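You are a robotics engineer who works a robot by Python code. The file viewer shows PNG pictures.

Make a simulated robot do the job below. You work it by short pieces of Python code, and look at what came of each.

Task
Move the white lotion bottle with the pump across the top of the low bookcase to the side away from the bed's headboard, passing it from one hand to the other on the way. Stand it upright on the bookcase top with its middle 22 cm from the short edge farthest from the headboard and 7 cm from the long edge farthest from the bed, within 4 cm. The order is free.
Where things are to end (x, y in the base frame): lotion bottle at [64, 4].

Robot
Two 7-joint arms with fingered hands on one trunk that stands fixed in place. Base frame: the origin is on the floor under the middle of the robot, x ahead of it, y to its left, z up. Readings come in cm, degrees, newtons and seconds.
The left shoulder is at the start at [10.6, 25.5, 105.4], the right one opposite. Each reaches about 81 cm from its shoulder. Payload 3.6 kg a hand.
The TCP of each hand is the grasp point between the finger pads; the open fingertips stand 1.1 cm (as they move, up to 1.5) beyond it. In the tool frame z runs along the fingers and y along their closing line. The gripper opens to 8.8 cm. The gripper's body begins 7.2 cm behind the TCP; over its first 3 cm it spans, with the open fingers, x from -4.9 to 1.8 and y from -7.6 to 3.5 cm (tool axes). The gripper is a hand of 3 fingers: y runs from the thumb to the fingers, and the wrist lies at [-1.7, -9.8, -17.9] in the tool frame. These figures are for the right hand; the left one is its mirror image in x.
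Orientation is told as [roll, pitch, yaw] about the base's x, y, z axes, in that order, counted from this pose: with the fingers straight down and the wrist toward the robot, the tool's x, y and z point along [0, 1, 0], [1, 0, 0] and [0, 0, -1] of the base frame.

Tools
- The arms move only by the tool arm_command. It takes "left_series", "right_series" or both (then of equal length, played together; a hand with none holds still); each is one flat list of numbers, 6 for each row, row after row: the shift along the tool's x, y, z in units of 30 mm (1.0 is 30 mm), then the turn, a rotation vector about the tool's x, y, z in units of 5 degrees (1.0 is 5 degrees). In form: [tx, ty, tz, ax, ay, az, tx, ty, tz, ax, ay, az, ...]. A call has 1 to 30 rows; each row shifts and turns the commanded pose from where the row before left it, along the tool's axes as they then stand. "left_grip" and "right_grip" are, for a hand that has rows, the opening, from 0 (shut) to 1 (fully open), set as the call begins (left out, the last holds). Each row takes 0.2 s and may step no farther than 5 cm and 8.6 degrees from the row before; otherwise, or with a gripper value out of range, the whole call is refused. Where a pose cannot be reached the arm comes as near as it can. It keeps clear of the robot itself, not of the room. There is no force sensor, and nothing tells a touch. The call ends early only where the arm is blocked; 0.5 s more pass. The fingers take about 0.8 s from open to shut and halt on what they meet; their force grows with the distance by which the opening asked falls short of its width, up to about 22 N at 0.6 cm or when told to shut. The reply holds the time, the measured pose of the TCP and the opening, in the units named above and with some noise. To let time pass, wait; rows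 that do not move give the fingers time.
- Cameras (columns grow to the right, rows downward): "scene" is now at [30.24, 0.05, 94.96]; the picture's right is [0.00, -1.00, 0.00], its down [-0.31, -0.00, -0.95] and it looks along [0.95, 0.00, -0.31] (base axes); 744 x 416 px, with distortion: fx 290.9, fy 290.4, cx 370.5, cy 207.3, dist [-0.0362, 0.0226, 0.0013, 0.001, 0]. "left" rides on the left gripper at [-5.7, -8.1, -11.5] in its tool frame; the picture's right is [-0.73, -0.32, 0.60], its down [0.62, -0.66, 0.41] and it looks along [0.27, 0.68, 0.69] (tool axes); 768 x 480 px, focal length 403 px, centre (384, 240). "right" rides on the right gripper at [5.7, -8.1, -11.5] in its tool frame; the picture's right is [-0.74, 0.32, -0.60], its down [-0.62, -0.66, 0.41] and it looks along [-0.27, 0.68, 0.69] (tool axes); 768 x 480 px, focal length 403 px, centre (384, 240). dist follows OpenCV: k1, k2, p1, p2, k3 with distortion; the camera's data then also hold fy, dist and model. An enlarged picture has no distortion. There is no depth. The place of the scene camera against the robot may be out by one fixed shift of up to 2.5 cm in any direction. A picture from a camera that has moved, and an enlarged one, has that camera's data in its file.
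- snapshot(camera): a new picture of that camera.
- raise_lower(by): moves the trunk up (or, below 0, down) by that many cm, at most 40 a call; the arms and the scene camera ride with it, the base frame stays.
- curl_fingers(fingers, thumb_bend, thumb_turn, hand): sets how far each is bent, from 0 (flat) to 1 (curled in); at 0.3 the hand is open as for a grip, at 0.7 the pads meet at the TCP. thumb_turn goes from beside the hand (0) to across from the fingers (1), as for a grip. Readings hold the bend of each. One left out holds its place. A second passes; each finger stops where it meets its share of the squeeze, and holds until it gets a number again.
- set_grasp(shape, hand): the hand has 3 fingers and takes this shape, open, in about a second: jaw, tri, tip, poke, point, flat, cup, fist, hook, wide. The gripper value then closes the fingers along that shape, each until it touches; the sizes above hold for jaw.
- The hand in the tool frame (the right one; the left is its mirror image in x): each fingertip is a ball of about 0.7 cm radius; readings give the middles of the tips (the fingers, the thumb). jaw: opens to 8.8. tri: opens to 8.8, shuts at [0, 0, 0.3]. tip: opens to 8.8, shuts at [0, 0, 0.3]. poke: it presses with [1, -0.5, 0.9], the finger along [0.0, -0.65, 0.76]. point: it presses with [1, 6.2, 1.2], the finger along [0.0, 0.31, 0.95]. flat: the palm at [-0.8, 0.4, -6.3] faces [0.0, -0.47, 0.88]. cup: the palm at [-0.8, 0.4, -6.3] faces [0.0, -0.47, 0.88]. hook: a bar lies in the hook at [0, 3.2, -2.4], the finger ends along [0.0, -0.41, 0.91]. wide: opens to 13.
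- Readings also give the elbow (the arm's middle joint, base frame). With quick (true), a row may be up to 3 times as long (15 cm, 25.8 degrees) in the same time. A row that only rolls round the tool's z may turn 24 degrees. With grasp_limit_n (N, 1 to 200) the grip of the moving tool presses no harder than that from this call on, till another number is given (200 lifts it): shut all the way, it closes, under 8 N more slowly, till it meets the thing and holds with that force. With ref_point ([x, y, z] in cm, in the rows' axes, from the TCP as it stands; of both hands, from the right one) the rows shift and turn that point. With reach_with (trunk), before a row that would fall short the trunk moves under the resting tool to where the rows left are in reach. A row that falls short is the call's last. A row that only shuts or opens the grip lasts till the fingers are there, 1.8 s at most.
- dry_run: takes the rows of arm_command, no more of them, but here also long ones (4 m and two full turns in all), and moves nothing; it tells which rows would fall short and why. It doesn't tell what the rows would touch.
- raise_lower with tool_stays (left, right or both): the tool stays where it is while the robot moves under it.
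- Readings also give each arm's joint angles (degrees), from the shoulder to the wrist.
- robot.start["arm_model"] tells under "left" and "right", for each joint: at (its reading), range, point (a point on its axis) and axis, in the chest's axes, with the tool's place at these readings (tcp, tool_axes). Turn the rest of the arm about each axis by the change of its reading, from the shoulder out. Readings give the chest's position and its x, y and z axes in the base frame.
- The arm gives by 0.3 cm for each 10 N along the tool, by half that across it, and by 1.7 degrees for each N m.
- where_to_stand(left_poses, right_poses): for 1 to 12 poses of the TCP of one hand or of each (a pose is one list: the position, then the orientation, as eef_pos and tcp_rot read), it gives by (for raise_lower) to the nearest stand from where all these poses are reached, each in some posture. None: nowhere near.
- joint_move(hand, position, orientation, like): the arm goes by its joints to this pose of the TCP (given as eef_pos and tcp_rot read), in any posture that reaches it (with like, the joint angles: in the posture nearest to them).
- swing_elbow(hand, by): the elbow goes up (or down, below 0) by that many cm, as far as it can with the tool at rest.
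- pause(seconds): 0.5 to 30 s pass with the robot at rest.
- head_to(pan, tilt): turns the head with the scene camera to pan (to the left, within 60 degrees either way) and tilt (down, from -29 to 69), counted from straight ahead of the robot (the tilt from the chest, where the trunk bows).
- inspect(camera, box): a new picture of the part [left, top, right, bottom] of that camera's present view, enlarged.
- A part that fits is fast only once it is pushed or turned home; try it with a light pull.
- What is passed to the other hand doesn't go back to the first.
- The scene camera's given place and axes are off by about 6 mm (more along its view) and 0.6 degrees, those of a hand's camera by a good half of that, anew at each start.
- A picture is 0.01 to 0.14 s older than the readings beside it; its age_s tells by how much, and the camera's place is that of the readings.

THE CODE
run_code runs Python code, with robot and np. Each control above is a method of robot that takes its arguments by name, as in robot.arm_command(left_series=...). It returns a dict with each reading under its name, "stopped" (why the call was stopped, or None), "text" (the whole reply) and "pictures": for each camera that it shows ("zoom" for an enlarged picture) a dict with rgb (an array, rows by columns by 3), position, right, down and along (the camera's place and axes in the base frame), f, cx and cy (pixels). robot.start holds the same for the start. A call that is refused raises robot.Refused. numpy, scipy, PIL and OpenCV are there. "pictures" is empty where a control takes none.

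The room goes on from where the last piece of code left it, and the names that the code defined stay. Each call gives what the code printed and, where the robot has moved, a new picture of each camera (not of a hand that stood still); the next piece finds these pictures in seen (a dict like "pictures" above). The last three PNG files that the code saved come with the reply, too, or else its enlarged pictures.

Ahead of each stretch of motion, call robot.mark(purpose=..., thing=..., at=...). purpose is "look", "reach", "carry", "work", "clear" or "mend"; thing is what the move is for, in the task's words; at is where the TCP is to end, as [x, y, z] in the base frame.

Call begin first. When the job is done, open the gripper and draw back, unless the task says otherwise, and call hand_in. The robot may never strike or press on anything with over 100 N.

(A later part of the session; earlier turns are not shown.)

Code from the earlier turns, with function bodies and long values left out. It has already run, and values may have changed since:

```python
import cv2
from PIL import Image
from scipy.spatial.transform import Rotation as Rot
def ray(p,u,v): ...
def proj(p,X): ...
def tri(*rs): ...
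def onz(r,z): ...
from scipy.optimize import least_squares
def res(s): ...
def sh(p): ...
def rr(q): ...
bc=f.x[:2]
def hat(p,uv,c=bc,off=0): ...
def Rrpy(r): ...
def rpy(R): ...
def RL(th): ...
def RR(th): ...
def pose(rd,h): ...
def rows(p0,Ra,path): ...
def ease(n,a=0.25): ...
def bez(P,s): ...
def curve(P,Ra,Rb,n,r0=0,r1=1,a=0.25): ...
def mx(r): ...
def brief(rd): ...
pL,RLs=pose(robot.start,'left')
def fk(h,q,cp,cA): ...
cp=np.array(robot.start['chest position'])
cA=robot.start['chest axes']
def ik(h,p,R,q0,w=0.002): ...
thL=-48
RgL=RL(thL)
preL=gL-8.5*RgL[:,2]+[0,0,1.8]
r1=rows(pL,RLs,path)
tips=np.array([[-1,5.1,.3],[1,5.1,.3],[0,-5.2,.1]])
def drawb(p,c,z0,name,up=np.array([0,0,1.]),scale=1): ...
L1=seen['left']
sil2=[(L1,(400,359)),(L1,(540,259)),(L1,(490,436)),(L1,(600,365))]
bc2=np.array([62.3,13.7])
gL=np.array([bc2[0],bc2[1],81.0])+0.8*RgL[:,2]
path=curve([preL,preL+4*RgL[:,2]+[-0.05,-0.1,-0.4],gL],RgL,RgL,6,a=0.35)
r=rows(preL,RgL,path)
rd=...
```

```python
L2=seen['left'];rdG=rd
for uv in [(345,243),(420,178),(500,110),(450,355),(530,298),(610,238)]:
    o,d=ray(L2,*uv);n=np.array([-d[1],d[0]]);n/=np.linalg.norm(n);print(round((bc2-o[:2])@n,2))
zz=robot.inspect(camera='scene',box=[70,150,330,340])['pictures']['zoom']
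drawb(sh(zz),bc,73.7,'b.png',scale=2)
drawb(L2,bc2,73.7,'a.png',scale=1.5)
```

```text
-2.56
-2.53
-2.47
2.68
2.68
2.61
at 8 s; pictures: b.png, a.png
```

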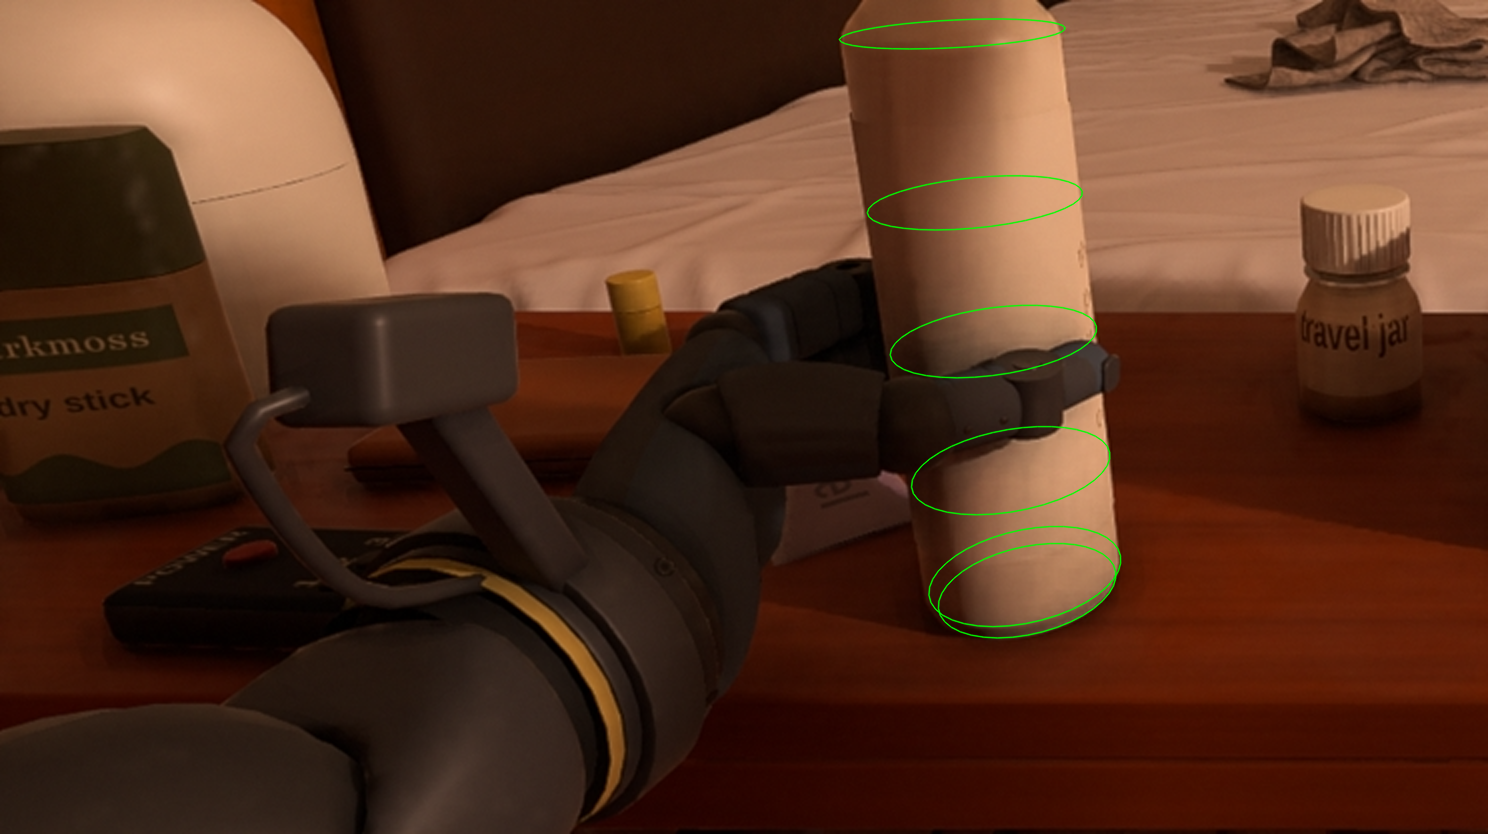

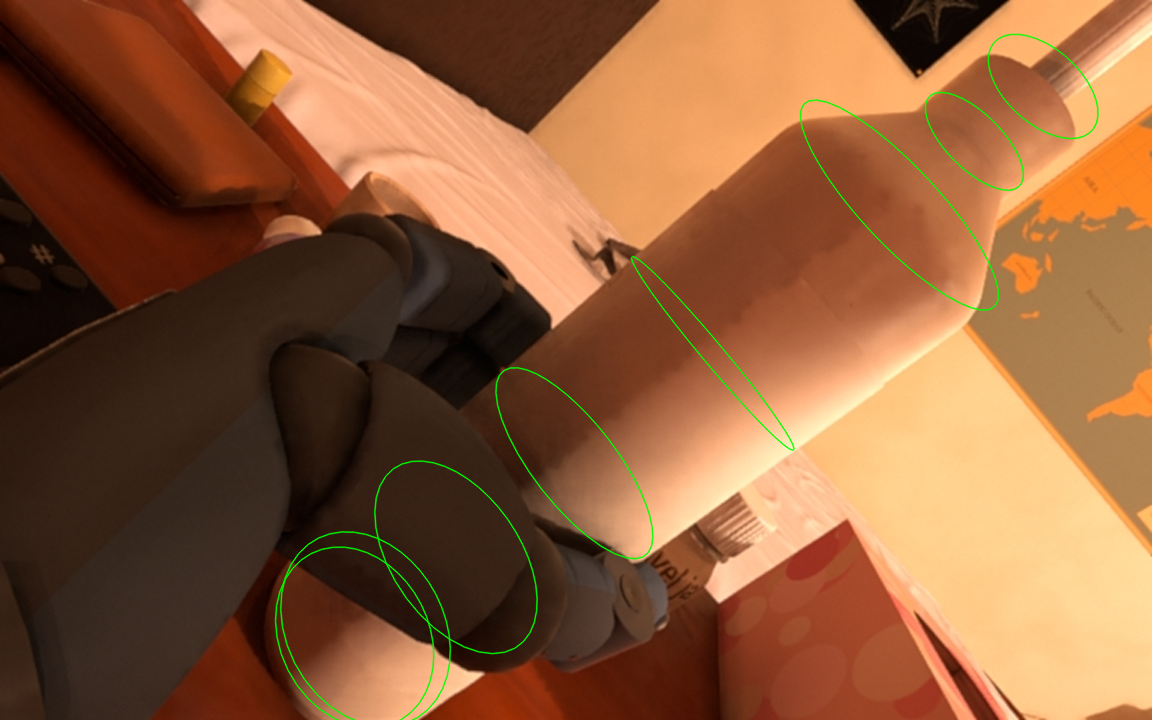

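```python
H=np.array([59.5,7.0]);lift=6.0
RhL=RL(-70);RhR=RR(70)
hL=np.array([H[0],H[1],81.0+lift])+0.8*RhL[:,2]
hR=np.array([H[0],H[1],73.6+lift+13.7])+0.8*RhR[:,2]
preR=hR-8.5*RhR[:,2]
pR,RRs=pose(rdG,'right')
pathL=curve([gL,gL+[0,0,5],hL+[1,3,0],hL],RgL,RhL,12,0.15,1,a=0.3);pathL+=[pathL[-1]]*4
pathR=curve([pR,pR+[0,5,0.5],preR-5*RhR[:,2],preR],RRs,RhR,16,a=0.22)
rl=rows(gL,RgL,pathL);rr_=rows(pR,RRs,pathR);print(mx(rl),mx(rr_))
print(robot.dry_run(left_series=rl,right_series=rr_)['text'])
for th in (55,62):
    T=np.array([64,4.3,73.6+13.7])+0.8*RR(th)[:,2]
    p2=pathR+curve([preR,hR],RhR,RhR,4)+curve([hR,T+[0,0,6],T],RhR,RR(th),6)+curve([T,T-9*RR(th)[:,2]+[0,0,2]],RR(th),RR(th),4)
    print(robot.dry_run(right_series=rows(pR,RRs,p2))['text'])
    q=np.array(rdG['right_joint angles'])
    for i,(p,R) in enumerate(p2):
        q,e=ik('right',p,R,q)
        if i in (8,15,19,25,29): print(i,q.round(0),round(e,2),fk('right',q,cp,cA)[2][[3,5]].round(1).tolist())
```

```text
(16, np.float64(1.3), np.float64(3.08)) (16, np.float64(1.74), np.float64(7.35))
every row is in reach
left fingertips at the last pose, as now bent (base frame): [[62.4, 6.9, 88.1], [62.4, 6.9, 86.1], [57.1, 5.0, 87.1]]
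right fingertips at the last pose, as now bent (base frame): [[61.6, -1.7, 94.5], [61.6, -1.7, 92.5], [52.0, 1.6, 93.5]]
every row is in reach
right fingertips at the last pose, as now bent (base frame): [[63.5, -5.1, 90.5], [63.5, -5.1, 88.5], [55.0, 0.6, 89.5]]
8 [ 46.  23. -26. 129.  32. -79.  79.] 0.0 [[28.9, -36.7, 82.7], [41.3, -20.6, 103.3]]
15 [ 26.   3. -26. 118.  14. -39.  88.] 0.0 [[20.5, -25.7, 75.8], [41.6, -13.7, 91.6]]
19 [ 32. -10. -29. 104.   4. -35.  87.] 0.0 [[22.8, -18.7, 77.5], [44.5, -5.7, 91.6]]
25 [ 26. -22. -18.  92. -14. -20.  88.] 0.0 [[19.7, -13.1, 78.2], [46.2, -4.1, 85.6]]
29 [ 18. -10. -20. 113.  -6. -31.  88.] 0.0 [[16.0, -19.3, 75.3], [41.0, -11.5, 87.6]]
every row is in reach
right fingertips at the last pose, as now bent (base frame): [[64.6, -5.0, 90.6], [64.7, -5.0, 88.6], [55.5, -0.4, 89.5]]
8 [ 46.  23. -26. 129.  32. -79.  79.] 0.0 [[28.9, -36.7, 82.7], [41.3, -20.6, 103.3]]
15 [ 26.   3. -26. 118.  14. -39.  88.] 0.0 [[20.5, -25.7, 75.8], [41.6, -13.7, 91.6]]
19 [ 32. -10. -29. 104.   4. -35.  87.] 0.0 [[22.8, -18.7, 77.5], [44.5, -5.7, 91.6]]
25 [ 30. -13. -23.  92.  -2. -22.  87.] 0.0 [[22.0, -17.6, 77.5], [47.3, -6.2, 85.6]]
29 [ 24.   0. -22. 111.   7. -31.  88.] 0.0 [[19.0, -24.6, 75.4], [43.1, -14.1, 87.6]]
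at 8 s; pictures: scene
```

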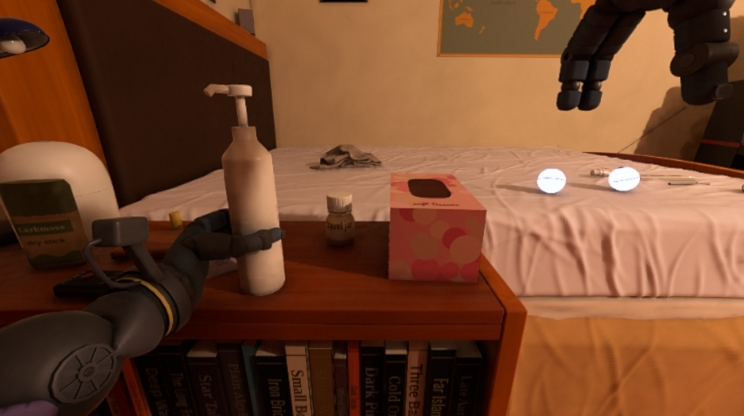

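```python
robot.mark(purpose='carry',thing='lotion bottle',at=[float(x) for x in hL.round(1)])
rd=robot.arm_command(left_series=rl,right_series=rr_,right_grip=1.0)
brief(rd);print(hL,preR);rdH=rd
```

```text
None
time_s: 12.5
left_eef_pos: [59.76, 6.49, 87.09]
left_tcp_rot: [-90.2, -0.2, 20.1]
left_gripper_width: 3.94
left_shape: jaw
left_bend: [0.52, 0.51, 1.0]
left_fingertips: [[-1.01, 2.87, 0.4], [0.99, 2.8, 0.4], [-0.01, -2.97, 0.28]]
left_joint angles: [26.2, 17.0, -25.5, 109.6, 25.1, -22.6, 87.7]
left_elbow: [20.04, 33.4, 76.68]
right_eef_pos: [56.76, -0.18, 93.59]
right_tcp_rot: [89.8, -0.1, -20.2]
right_gripper_width: 8.73
right_shape: jaw
right_bend: [0.3, 0.3, 0.97]
right_fingertips: [[0.95, 5.14, 0.33], [-1.1, 5.1, 0.27], [-0.04, -5.07, 0.13]]
right_joint angles: [30.8, 10.7, -32.2, 119.5, 6.0, -38.3, 103.2]
right_elbow: [22.35, -29.71, 76.81]
left joints allow a turn about the tool's z of: [330.0, -140.0]
right joints allow a turn about the tool's z of: [120.0, -330.0]
trunk travel left (down, up): [-20.0, 55.7]
chest position: [9.0, 0.09, 105.83]
chest axes: [[0.9739, 0.0, -0.2269], [0.0, 1.0, -0.0002], [0.2269, 0.0002, 0.9739]]
head pan, tilt: [0.1, 17.9]
[59.77361611  6.2482459  87.        ] [56.8664449  -0.23563318 93.3       ]
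at 12 s; pictures: scene, right, left
```

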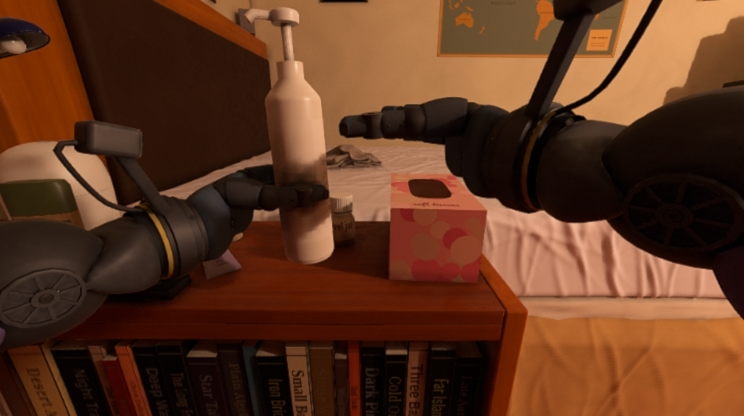

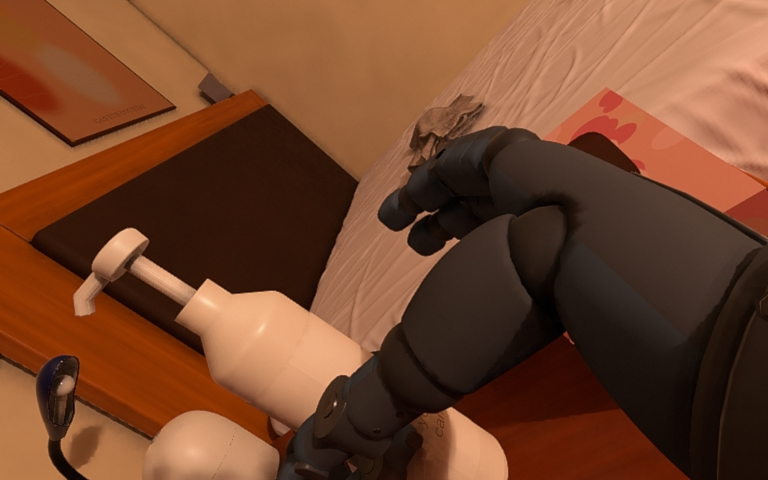

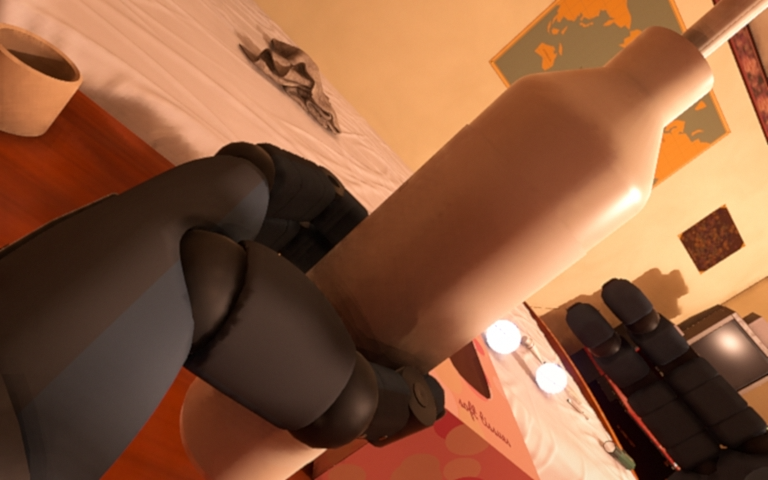

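```python
from scipy.ndimage import map_coordinates, gaussian_filter
def edges(p,c,up,hs,r=2.65,w=10):
    g=gaussian_filter(p['rgb'].astype(float),(0.7,0.7,0));out=[]
    for h in hs:
        X=c+h*up;v=X-p['position'];v-=(v@up)*up;D=np.linalg.norm(v);v/=D;n=np.cross(up,v)
        for sg in (-1,1):
            E=X+r*(sg*n*np.sqrt(1-(r/D)**2)-v*r/D)
            a,b=proj(p,[E,E+up*0.2]);t=(b-a)/np.linalg.norm(b-a);m=np.array([-t[1],t[0]])
            s=np.arange(-w,w+.01,.25)
            if not(w<a[0]<g.shape[1]-w and w<a[1]<g.shape[0]-w): continue
            pr=np.mean([np.stack([map_coordinates(g[...,k],[a[1]+s*m[1]+j*t[1],a[0]+s*m[0]+j*t[0]],order=1) for k in range(3)],1) for j in (-3,-1.5,0,1.5,3)],0)
            gr=np.linalg.norm(pr[4:]-pr[:-4],axis=1);i=gr.argmax()
            out.append((p,tuple(a+s[i+2]*m)))
    return out
def fitb(pts,c0,z):
    def rr(q):
        up=np.array([q[2],q[3],1]);up/=np.linalg.norm(up);c=np.array([q[0],q[1],z]);o_=[]
        for p,uv in pts:
            o,d=ray(p,*uv);n=np.cross(d,up);n/=np.linalg.norm(n);o_.append(abs((c-o)@n)-q[4])
        return o_
    f=least_squares(rr,[c0[0],c0[1],0,0,2.65],loss='soft_l1',f_scale=0.08);return f
def showpts(pts,p,name):
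    im=np.ascontiguousarray(p['rgb'].copy())
    for q,uv in pts:
        if q is p: cv2.circle(im,(int(round(uv[0])),int(round(uv[1]))),2,(0,255,0),-1)
    return im
Lh,Rh=seen['left'],seen['right']
Sh=sh(robot.inspect(camera='scene',box=[180,0,440,275])['pictures']['zoom'])
c=np.array([59.4,7.2,79.6]);up=np.array([0,0,1.])
pts=edges(Sh,c,up,[1.5,3,4.5,10,11.5,13,15.3],w=10)+edges(Lh,c,up,[10,11,12,13,15.2],w=16)+edges(Rh,c,up,[12.5,13.3,15.2,15.7],w=16)
f=fitb(pts,c,93.3);print(f.x.round(3),np.degrees(f.x[2:4]).round(1),f.fun.round(2))
ims=[showpts(pts,p,'') for p in (Sh,Lh,Rh)]
for i,im in enumerate(ims): Image.fromarray(im).save(f'e{i}.png')
```

```text
[ 5.9163e+01  7.4290e+00 -2.0000e-03  3.3000e-02  2.6830e+00] [-0.1  1.9] [ 0.03  0.03  0.01  0.01  0.03  0.02 -0.03  0.03 -0.05 -0.01 -0.06  0.
 -0.14 -0.03 -0.04 -0.07 -0.07 -0.07 -0.06 -0.07 -0.07 -0.07 -0.13 -0.13
  0.61  0.22  0.59  0.19  0.53  0.18  0.53  0.21]
at 12 s; pictures: e0.png, e1.png, e2.png
```

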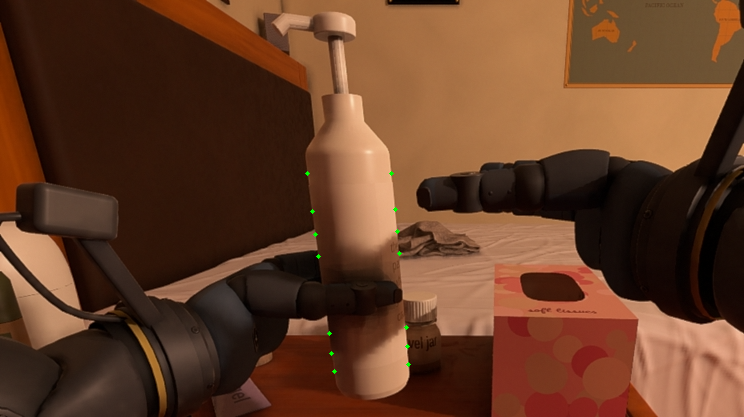

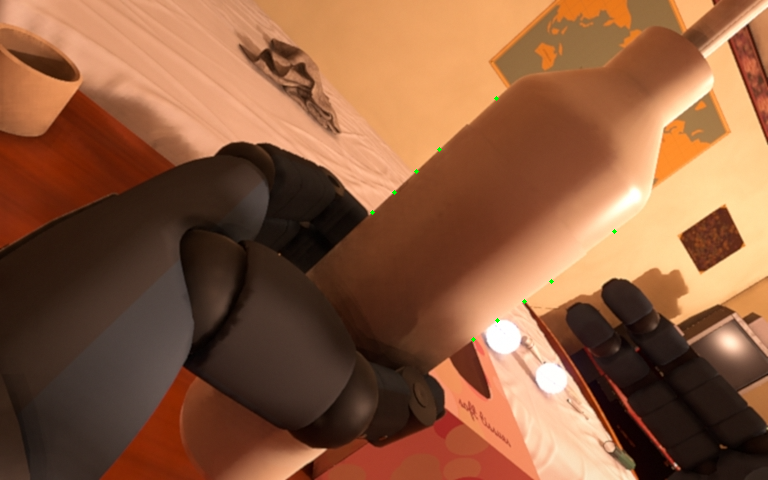

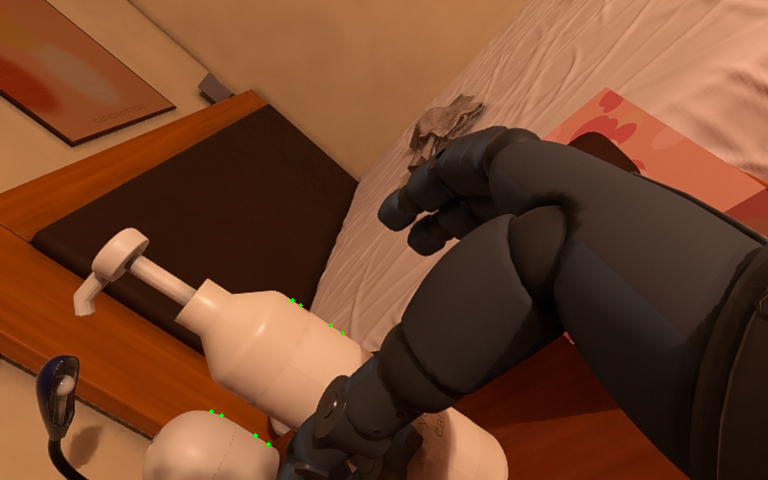

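```python
pts2=[x for x in pts if x[0] is not Rh]+[x for x in pts if x[0] is Rh and x[1][1]<380]+[(Rh,(225,389)),(Rh,(255,408)),(Rh,(285,426)),(Rh,(460,414)),(Rh,(490,434))]
f=fitb(pts2,c,93.3);print(f.x.round(3),np.degrees(f.x[2:4]).round(1),f.fun.round(2))
up=np.array([f.x[2],f.x[3],1]);up/=np.linalg.norm(up)
base=np.array([f.x[0],f.x[1],93.3])-up*(93.3-79.55)
print(base)
drawb(Sh,base,base[2],'a.png',up,scale=2);drawb(Rh,base,base[2],'b.png',up,scale=2)
```

```text
[5.9584e+01 7.2040e+00 8.0000e-03 8.0000e-03 2.7180e+00] [0.5 0.5] [ 0.03  0.02 -0.04  0.04 -0.05  0.09 -0.25  0.25 -0.31  0.25 -0.36  0.3
 -0.5   0.32  0.09 -0.11  0.05 -0.1   0.06 -0.08  0.03 -0.06 -0.05 -0.08
  0.16  0.12  0.02  0.   -0.34 -0.34 -0.37  0.46  0.57]
[59.4732471   7.08744431 79.55093395]
at 12 s; pictures: a.png, b.png
```

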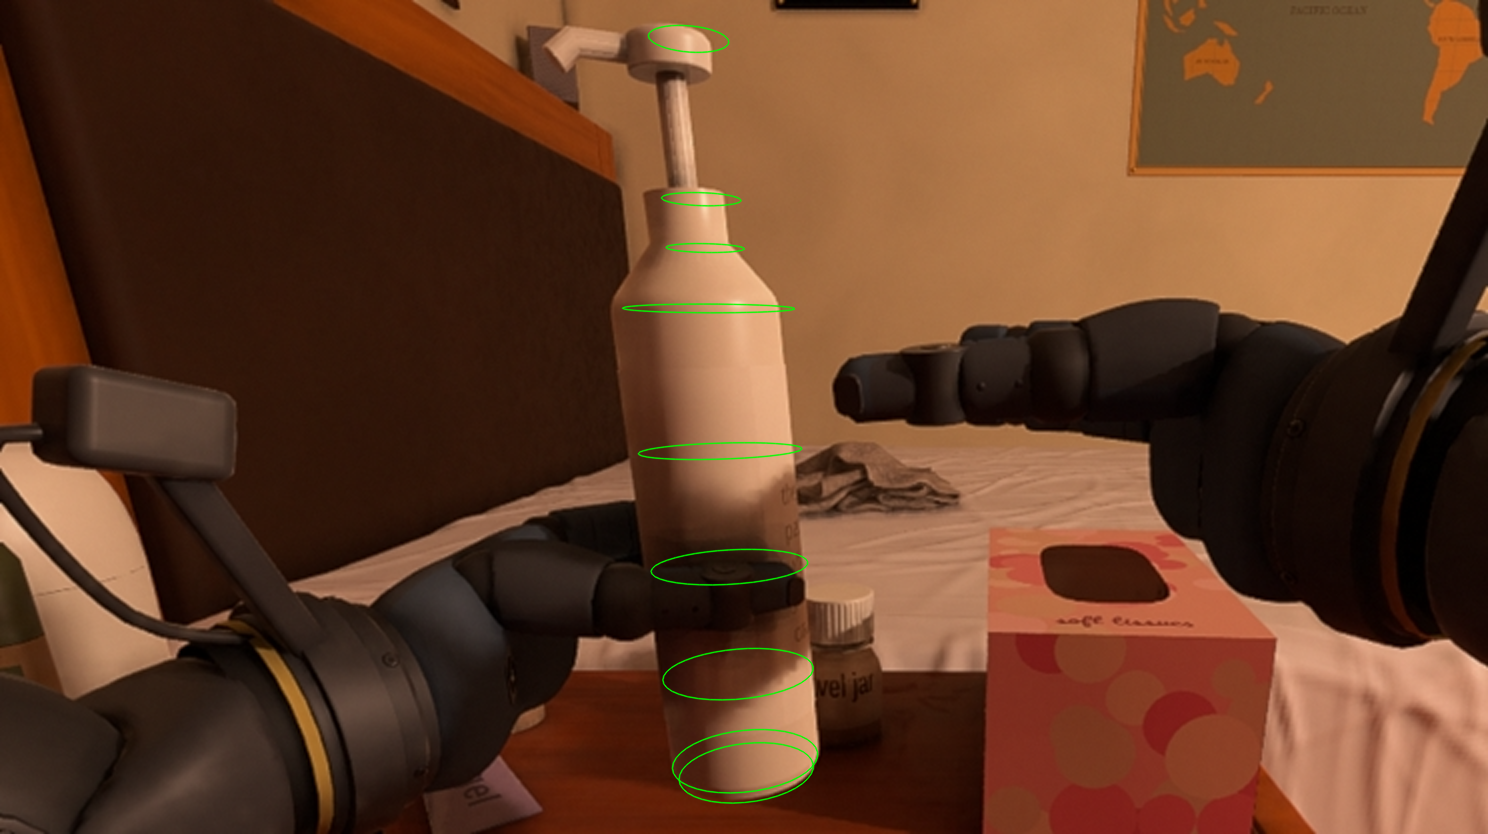

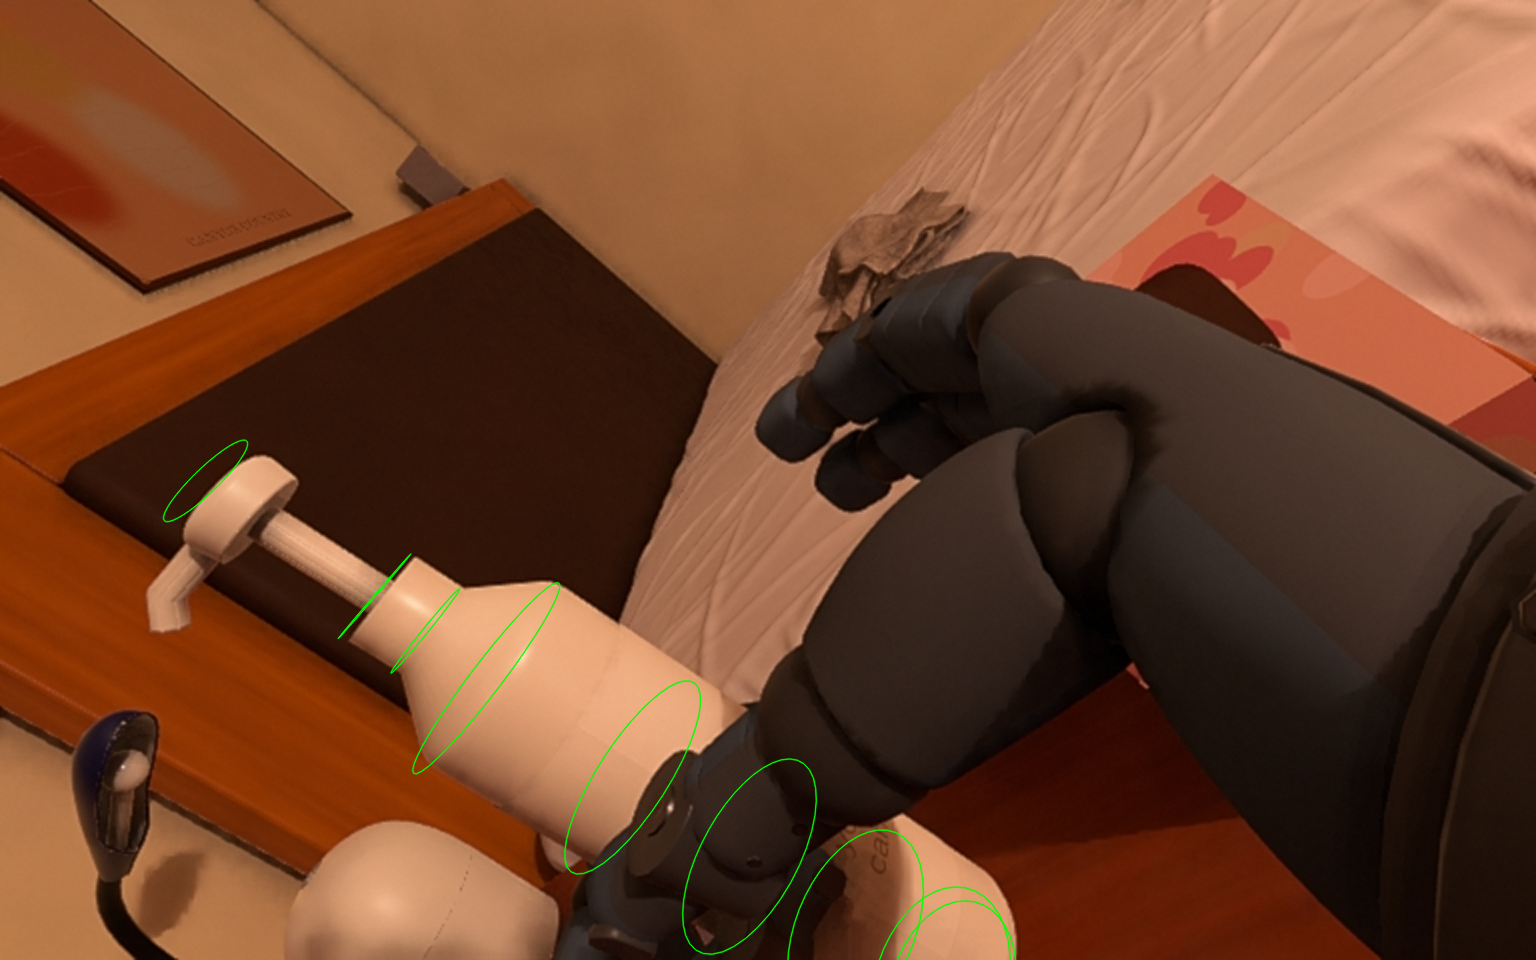

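```python
pRc,RRc=pose(rdH,'right')
RgR=Rot.from_rotvec([-1.5,0,0],degrees=True).as_matrix()@RhR
gR=np.array([59.6,7.6,93.45])+0.8*RgR[:,2]
path=curve([pRc,gR],RRc,RgR,6,a=0.35)
r=rows(pRc,RRc,path);print(mx(r))
robot.mark(purpose='reach',thing='lotion bottle',at=[float(x) for x in gR.round(1)])
rd=robot.arm_command(right_series=r)
print(rd['stopped'],rd['right_eef_pos'],rd['right_tcp_rot'],gR)
if rd['stopped'] is None and np.linalg.norm(np.array(rd['right_eef_pos'])-gR)<0.6:
    rd=robot.arm_command(right_series=[0]*6,right_grip=0.0)
brief(rd);rdB=rd
```

```text
(6, np.float64(2.32), np.float64(0.33))
None [59.75, 8.37, 93.4] [88.7, -0.5, -19.7] [59.87361611  8.35149649 93.43032137]
None
time_s: 16.7
left_eef_pos: [59.75, 6.51, 87.09]
left_tcp_rot: [-90.2, -0.3, 20.1]
left_gripper_width: 4.02
left_shape: jaw
left_bend: [0.52, 0.51, 1.0]
left_fingertips: [[-1.04, 2.71, 0.39], [0.98, 2.67, 0.36], [0.01, -2.99, 0.26]]
left_joint angles: [26.2, 16.9, -25.4, 109.8, 25.0, -22.9, 87.7]
left_elbow: [20.11, 33.44, 76.69]
right_eef_pos: [59.78, 8.35, 93.42]
right_tcp_rot: [88.7, -0.5, -19.7]
right_gripper_width: 3.86
right_shape: jaw
right_bend: [0.53, 0.53, 1.0]
right_fingertips: [[1.06, 2.59, 0.3], [-1.09, 2.61, 0.34], [-0.01, -2.9, 0.14]]
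right_joint angles: [38.7, -1.0, -39.0, 104.7, -4.8, -37.4, 107.6]
right_elbow: [26.0, -23.36, 78.33]
right joints allow a turn about the tool's z of: [80.0, -320.0]
trunk travel left (down, up): [-20.0, 55.7]
chest position: [9.01, 0.06, 105.71]
chest axes: [[0.9737, -0.0001, -0.2279], [0.0, 1.0, -0.0005], [0.2279, 0.0005, 0.9737]]
head pan, tilt: [0.1, 17.9]
at 17 s; pictures: scene, right
```

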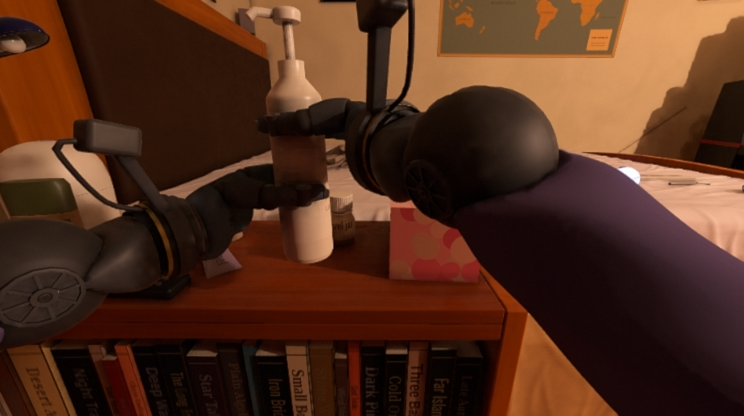

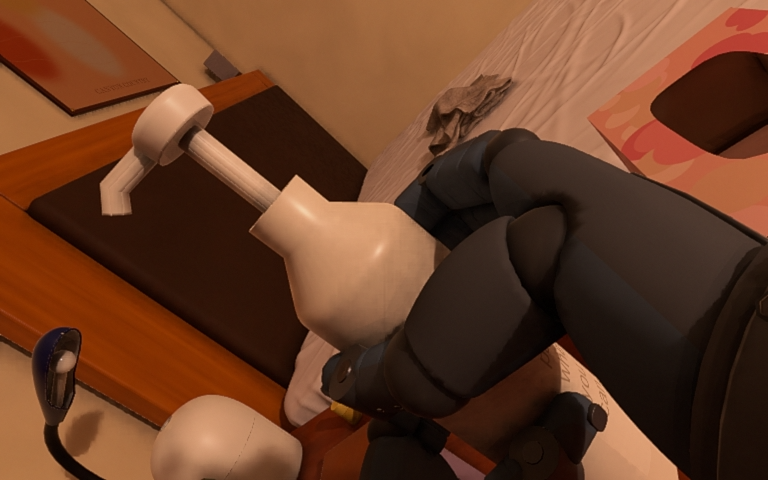

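```python
pLc,RLc=pose(rdB,'left')
endL=np.array([51.0,24.0,89.0])
path=curve([pLc,pLc-10*RLc[:,2],endL],RLc,RLc,9,a=0.3)
r=[0]*6+rows(pLc,RLc,path);print(mx(r))
d=robot.dry_run(left_series=r)['text'];print(d)
assert 'every row is in reach' in d
robot.mark(purpose='clear',thing='lotion bottle',at=[float(x) for x in endL])
rd=robot.arm_command(left_series=[0]*6,left_grip=1.0)
print(rd['left_gripper_width'],rd['right_gripper_width'])
rd=robot.arm_command(left_series=r[6:])
brief(rd);rdC=rd
```

```text
(10, np.float64(3.13), np.float64(0.0))
every row is in reach
left fingertips at the last pose, as now bent (base frame): [[53.6, 24.3, 90.1], [53.6, 24.3, 88.1], [48.2, 22.5, 89.1]]
8.83 3.76
None
time_s: 21.0
left_eef_pos: [51.09, 23.58, 89.0]
left_tcp_rot: [-90.2, -0.2, 20.1]
left_gripper_width: 8.83
left_shape: jaw
left_bend: [0.3, 0.33, 0.97]
left_fingertips: [[-0.98, 5.07, 0.39], [1.02, 5.12, 0.44], [-0.08, -5.16, 0.11]]
left_joint angles: [2.1, 55.3, -8.4, 125.5, 46.9, -4.0, 93.6]
left_elbow: [9.96, 51.0, 87.04]
right_eef_pos: [59.64, 8.57, 93.48]
right_tcp_rot: [88.7, -0.5, -19.7]
right_gripper_width: 3.76
right_shape: jaw
right_bend: [0.53, 0.53, 1.0]
right_fingertips: [[1.0, 2.58, 0.45], [-1.07, 2.56, 0.39], [0.02, -2.87, 0.34]]
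right_joint angles: [38.7, -0.9, -38.9, 104.7, -4.7, -37.2, 107.7]
right_elbow: [25.97, -23.17, 78.53]
left joints allow a turn about the tool's z of: [360.0, -180.0]
trunk travel left (down, up): [-20.0, 55.7]
chest position: [9.01, 0.24, 105.85]
chest axes: [[0.9738, -0.0003, -0.2276], [0.0, 1.0, -0.0011], [0.2276, 0.0011, 0.9738]]
head pan, tilt: [0.1, 17.9]
at 21 s; pictures: scene, left
```

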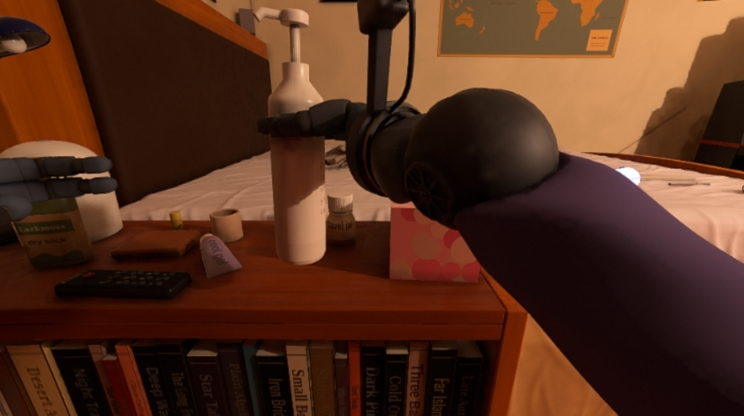

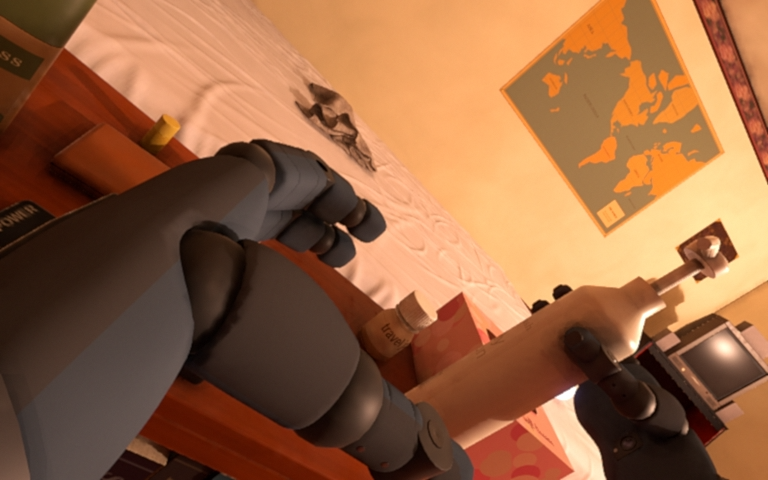

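```python
Sc=sh(robot.inspect(camera='scene',box=[180,0,440,275])['pictures']['zoom'])
Lc=robot.inspect(camera='left',box=[380,210,768,480])['pictures']['zoom']
Rc=robot.snapshot(camera='right')['pictures']['right']
c=np.array([59.5,8.1,79.5]);up=np.array([0,-0.04,1.]);up/=np.linalg.norm(up)
drawb(Sc,c,c[2],'a.png',up,scale=2);drawb(Lc,c,c[2],'b.png',up,scale=2);drawb(Rc,c,c[2],'c.png',up,scale=2)
```

```text
at 21 s; pictures: a.png, b.png, c.png
```

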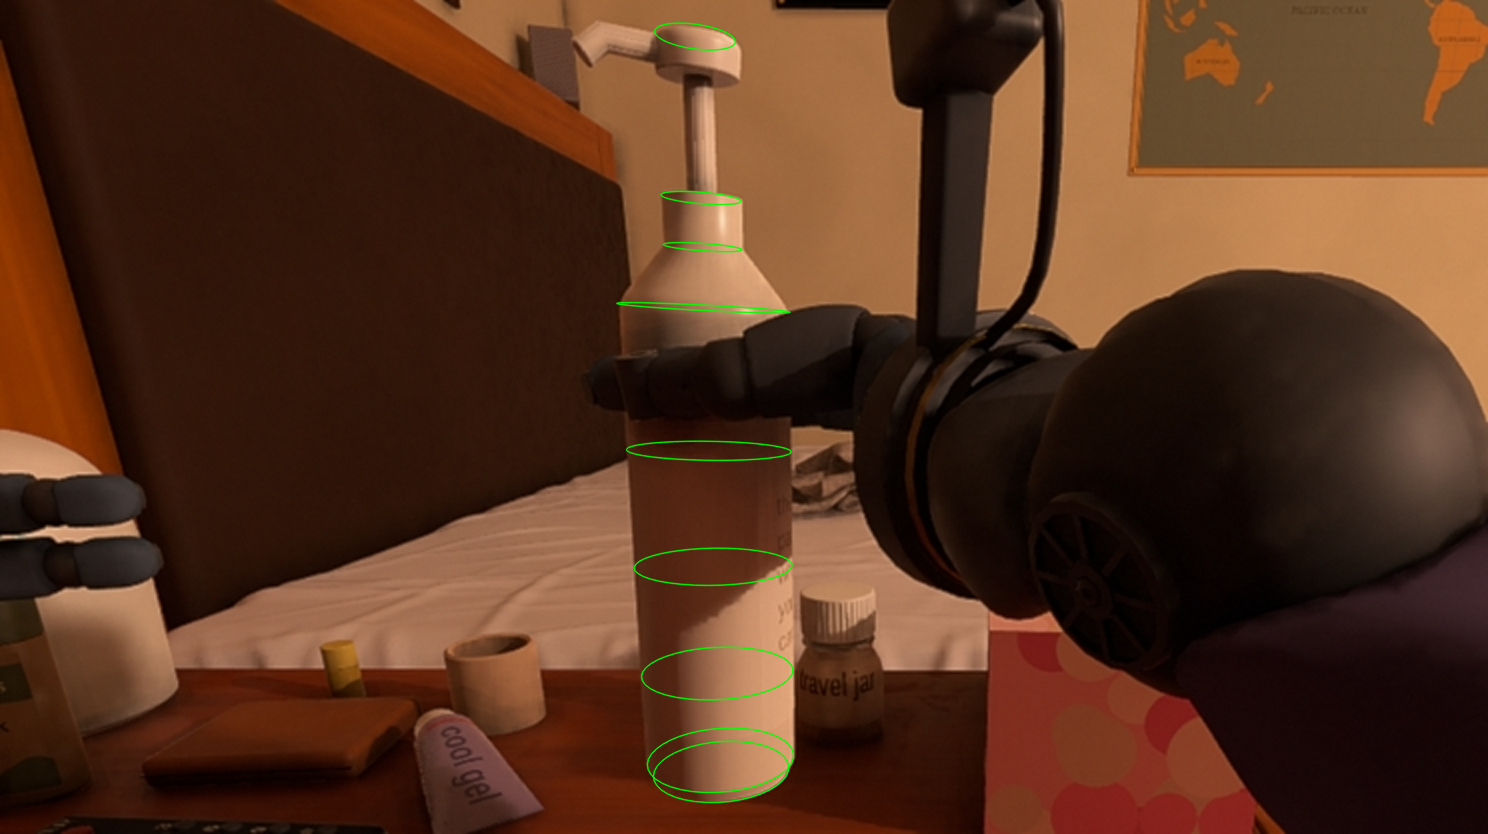

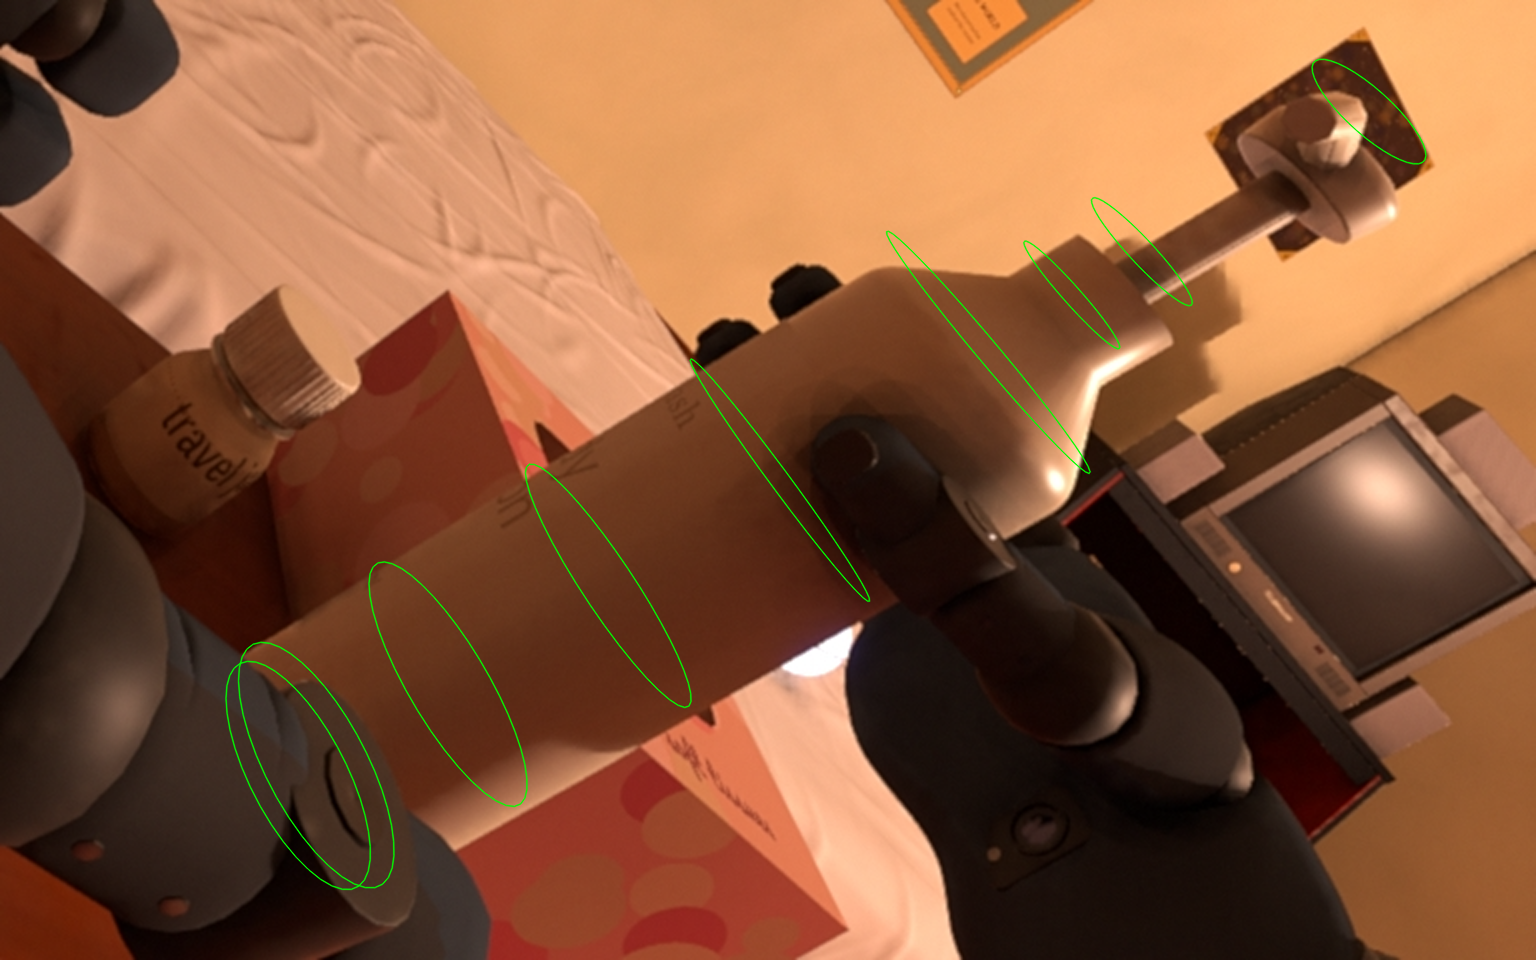

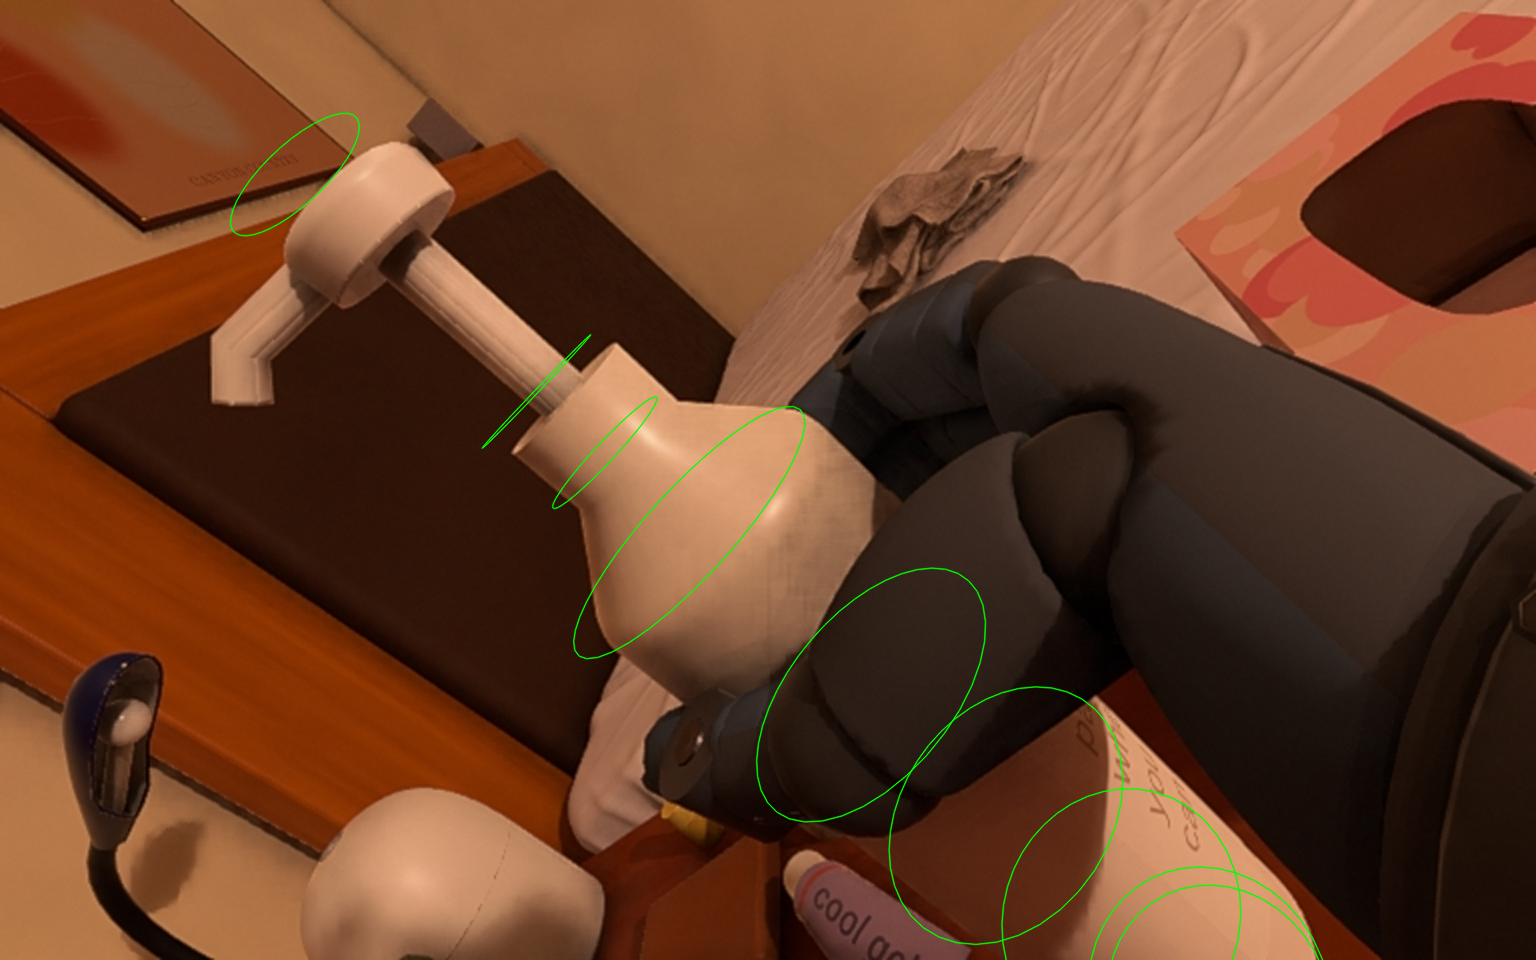

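```python
def h2(p,L): return [(p,((u+.5)/2-.5,(v+.5)/2-.5)) for u,v in L]
ps=edges(Sc,c,up,[1.5,3,4.5,6,7.5,9,10.5,11.5],w=6)
pl=h2(Lc,[(300,624),(400,561),(480,511),(600,432),(670,386),(850,279),(480,841),(620,760),(700,712),(770,671),(1045,521)])
def plane(p,pts,axis_pts):
    # plane through camera containing the axis, from centre points
    ds=[ray(p,*uv)[1] for uv in axis_pts]
    return np.linalg.svd(np.array(ds))[2][-1]
def sides(p,A,B):
    nA=np.linalg.svd(np.array([ray(p,*uv)[1] for uv in A]))[2][-1];nB=np.linalg.svd(np.array([ray(p,*uv)[1] for uv in B]))[2][-1]
    if nA@nB<0:nB=-nB
    n=nA+nB;return n/np.linalg.norm(n)
nS=sides(Sc,[x[1] for x in ps[0::2]],[x[1] for x in ps[1::2]])
nL=sides(Lc,[x[1] for x in pl[:6]],[x[1] for x in pl[6:]])
u=np.cross(nS,nL);u*=np.sign(u[2]);u/=np.linalg.norm(u);print(nS,nL,np.degrees(u[:2]))
# second estimate: stem + base centres
nS2=plane(Sc,None,[x[1] for x in h2(Sc,[(698,80),(702,190),(720,765)])])
print(nS2)
f=fitb(ps+pl,c,93.3);print(f.x.round(3),np.degrees(f.x[2:4]).round(1),f.fun.round(2))
# stem top & neck in three cameras
for n,a,b,d in [('neck',(702,198),(1125,289),(565,397)),('stemtop',(698,76),(1289,190),(402,252))]:
    rs=[ray(p,*h2(p,[uv])[0][1]) for p,uv in((Sc,a),(Lc,b),(Rc,d))]
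    print(n,tri(*rs),tri(*rs[1:]))
```

```text
[-0.23670759  0.97075973  0.03993829] [0.77759657 0.62783593 0.03414131] [-0.51117071 -2.47956133]
[ 0.23719428 -0.97048623 -0.0435356 ]
[ 5.9214e+01  7.4520e+00 -7.0000e-03 -4.4000e-02  2.6770e+00] [-0.4 -2.5] [ 0.01  0.04  0.03  0.04  0.02  0.01  0.25  0.01 -0.02 -0.01 -0.03  0.01
 -0.02 -0.02 -0.02 -0.02 -0.   -0.01 -0.03  0.02  0.04 -0.08  0.02 -0.
 -0.04 -0.06  0.02]
neck (array([59.21017408,  7.04976472, 98.82725758]), [0.34, 0.28, 0.13]) (array([59.29675697,  6.9357678 , 98.68620639]), [0.12, 0.12])
stemtop (array([ 59.15917745,   6.91516303, 101.94138543]), [0.44, 0.26, 0.19]) (array([ 59.24205005,   6.82959312, 101.74386458]), [0.04, 0.04])
at 21 s; pictures: none, as the robot has not moved
```

```python
pRc,RRc=pose(rdC,'right')
u=np.array([-0.008,-0.0436,1]);u/=np.linalg.norm(u)
b0=np.array([59.42,7.95,79.5])
ax=np.cross(u,[0,0,1]);Ral=Rot.from_rotvec(ax/np.linalg.norm(ax)*np.arcsin(np.linalg.norm(ax))).as_matrix()
Q=Rot.from_euler('z',-22,degrees=True).as_matrix()@Ral
b1=np.array([63.9,4.4,73.68])
Rp=Q@RRc;off=RRc.T@(pRc-b0)
pb=curve([b0,b1+[-1,0.8,6],b1+[0,0,4.5],b1+[0,0,0.6]],RRc,Rp,9,0,0.75,a=0.35)
pb=pb[:-1]+[(b1+[0,0,0.55],Rp),(b1+[0,0,0.2],Rp),(b1,Rp)]
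path=[(b+R@off,R) for b,R in pb]
for (b,_),(p,R) in zip(pb,path): print(b.round(1),p.round(1),'palm corner',(p+R@[-4.9,3.5,-6.5]).round(1))
r=rows(pRc,RRc,path);print(mx(r))
d=robot.dry_run(right_series=r)['text'];print(d)
assert 'every row is in reach' in d
pP=path[-1][0]
robot.mark(purpose='carry',thing='lotion bottle',at=[float(x) for x in pP.round(1)])
rd=robot.arm_command(right_series=r)
brief(rd);print(pP,rpy(Rp));rdP=rd
```

```text
[59.7  7.7 79.5] [59.9  8.4 93.5] palm corner [60.9  0.9 88.8]
[60.5  7.1 79.5] [60.8  7.8 93.5] palm corner [61.4  0.3 88.8]
[61.6  6.3 79.3] [61.9  7.  93.3] palm corner [62.1 -0.5 88.7]
[62.6  5.5 78.8] [63.1  6.3 92.8] palm corner [62.5 -1.3 88.2]
[63.3  4.9 77.9] [63.9  5.8 91.9] palm corner [62.7 -1.7 87.4]
[63.7  4.6 76.7] [64.5  5.6 90.6] palm corner [62.6 -1.9 86.2]
[63.9  4.4 75.5] [64.6  5.4 89.4] palm corner [62.8 -2.  85. ]
[63.9  4.4 74.6] [64.7  5.4 88.5] palm corner [62.8 -2.  84.1]
[63.9  4.4 74.2] [64.7  5.4 88.2] palm corner [62.8 -2.  83.8]
[63.9  4.4 73.9] [64.7  5.4 87.8] palm corner [62.8 -2.  83.4]
[63.9  4.4 73.7] [64.7  5.4 87.6] palm corner [62.8 -2.  83.2]
(11, np.float64(1.45), np.float64(5.05))
every row is in reach
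right fingertips at the last pose, as now bent (base frame): [[67.1, 3.8, 88.5], [67.0, 3.7, 86.5], [62.9, 7.3, 87.5]]
stopped in row 11 (right hand): the arm was blocked; the commanded pose is now the measured one
time_s: 24.1
left_eef_pos: [51.06, 23.62, 89.0]
left_tcp_rot: [-90.2, -0.2, 20.1]
left_gripper_width: 8.83
left_shape: jaw
left_bend: [0.3, 0.33, 0.97]
left_fingertips: [[-0.98, 5.07, 0.39], [1.02, 5.12, 0.44], [-0.08, -5.16, 0.11]]
left_joint angles: [2.2, 55.4, -8.5, 125.4, 47.0, -3.9, 93.6]
left_elbow: [10.41, 50.91, 86.99]
right_eef_pos: [64.85, 5.62, 91.0]
right_tcp_rot: [86.0, -2.6, -41.0]
right_gripper_width: 0.56
right_shape: jaw
right_bend: [0.72, 0.68, 0.99]
right_fingertips: [[1.03, 0.51, 0.22], [-0.99, 0.46, 0.08], [0.38, -0.45, -0.06]]
right_joint angles: [44.0, -1.5, -46.3, 95.1, -38.0, -48.8, 137.6]
right_elbow: [28.32, -22.57, 79.9]
right joints allow a turn about the tool's z of: [70.0, -350.0]
trunk travel left (down, up): [-20.1, 55.7]
chest position: [8.94, 0.05, 105.84]
chest axes: [[0.9739, -0.0002, -0.227], [0.0, 1.0, -0.0011], [0.227, 0.0011, 0.9739]]
head pan, tilt: [0.1, 17.9]
stopped in row 11 (right hand): the arm was blocked; the commanded pose is now the measured one
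[64.66759885  5.41463771 87.61752138] [ 86.19494834  -0.90968097 -41.66917906]
at 24 s; pictures: scene, right
```

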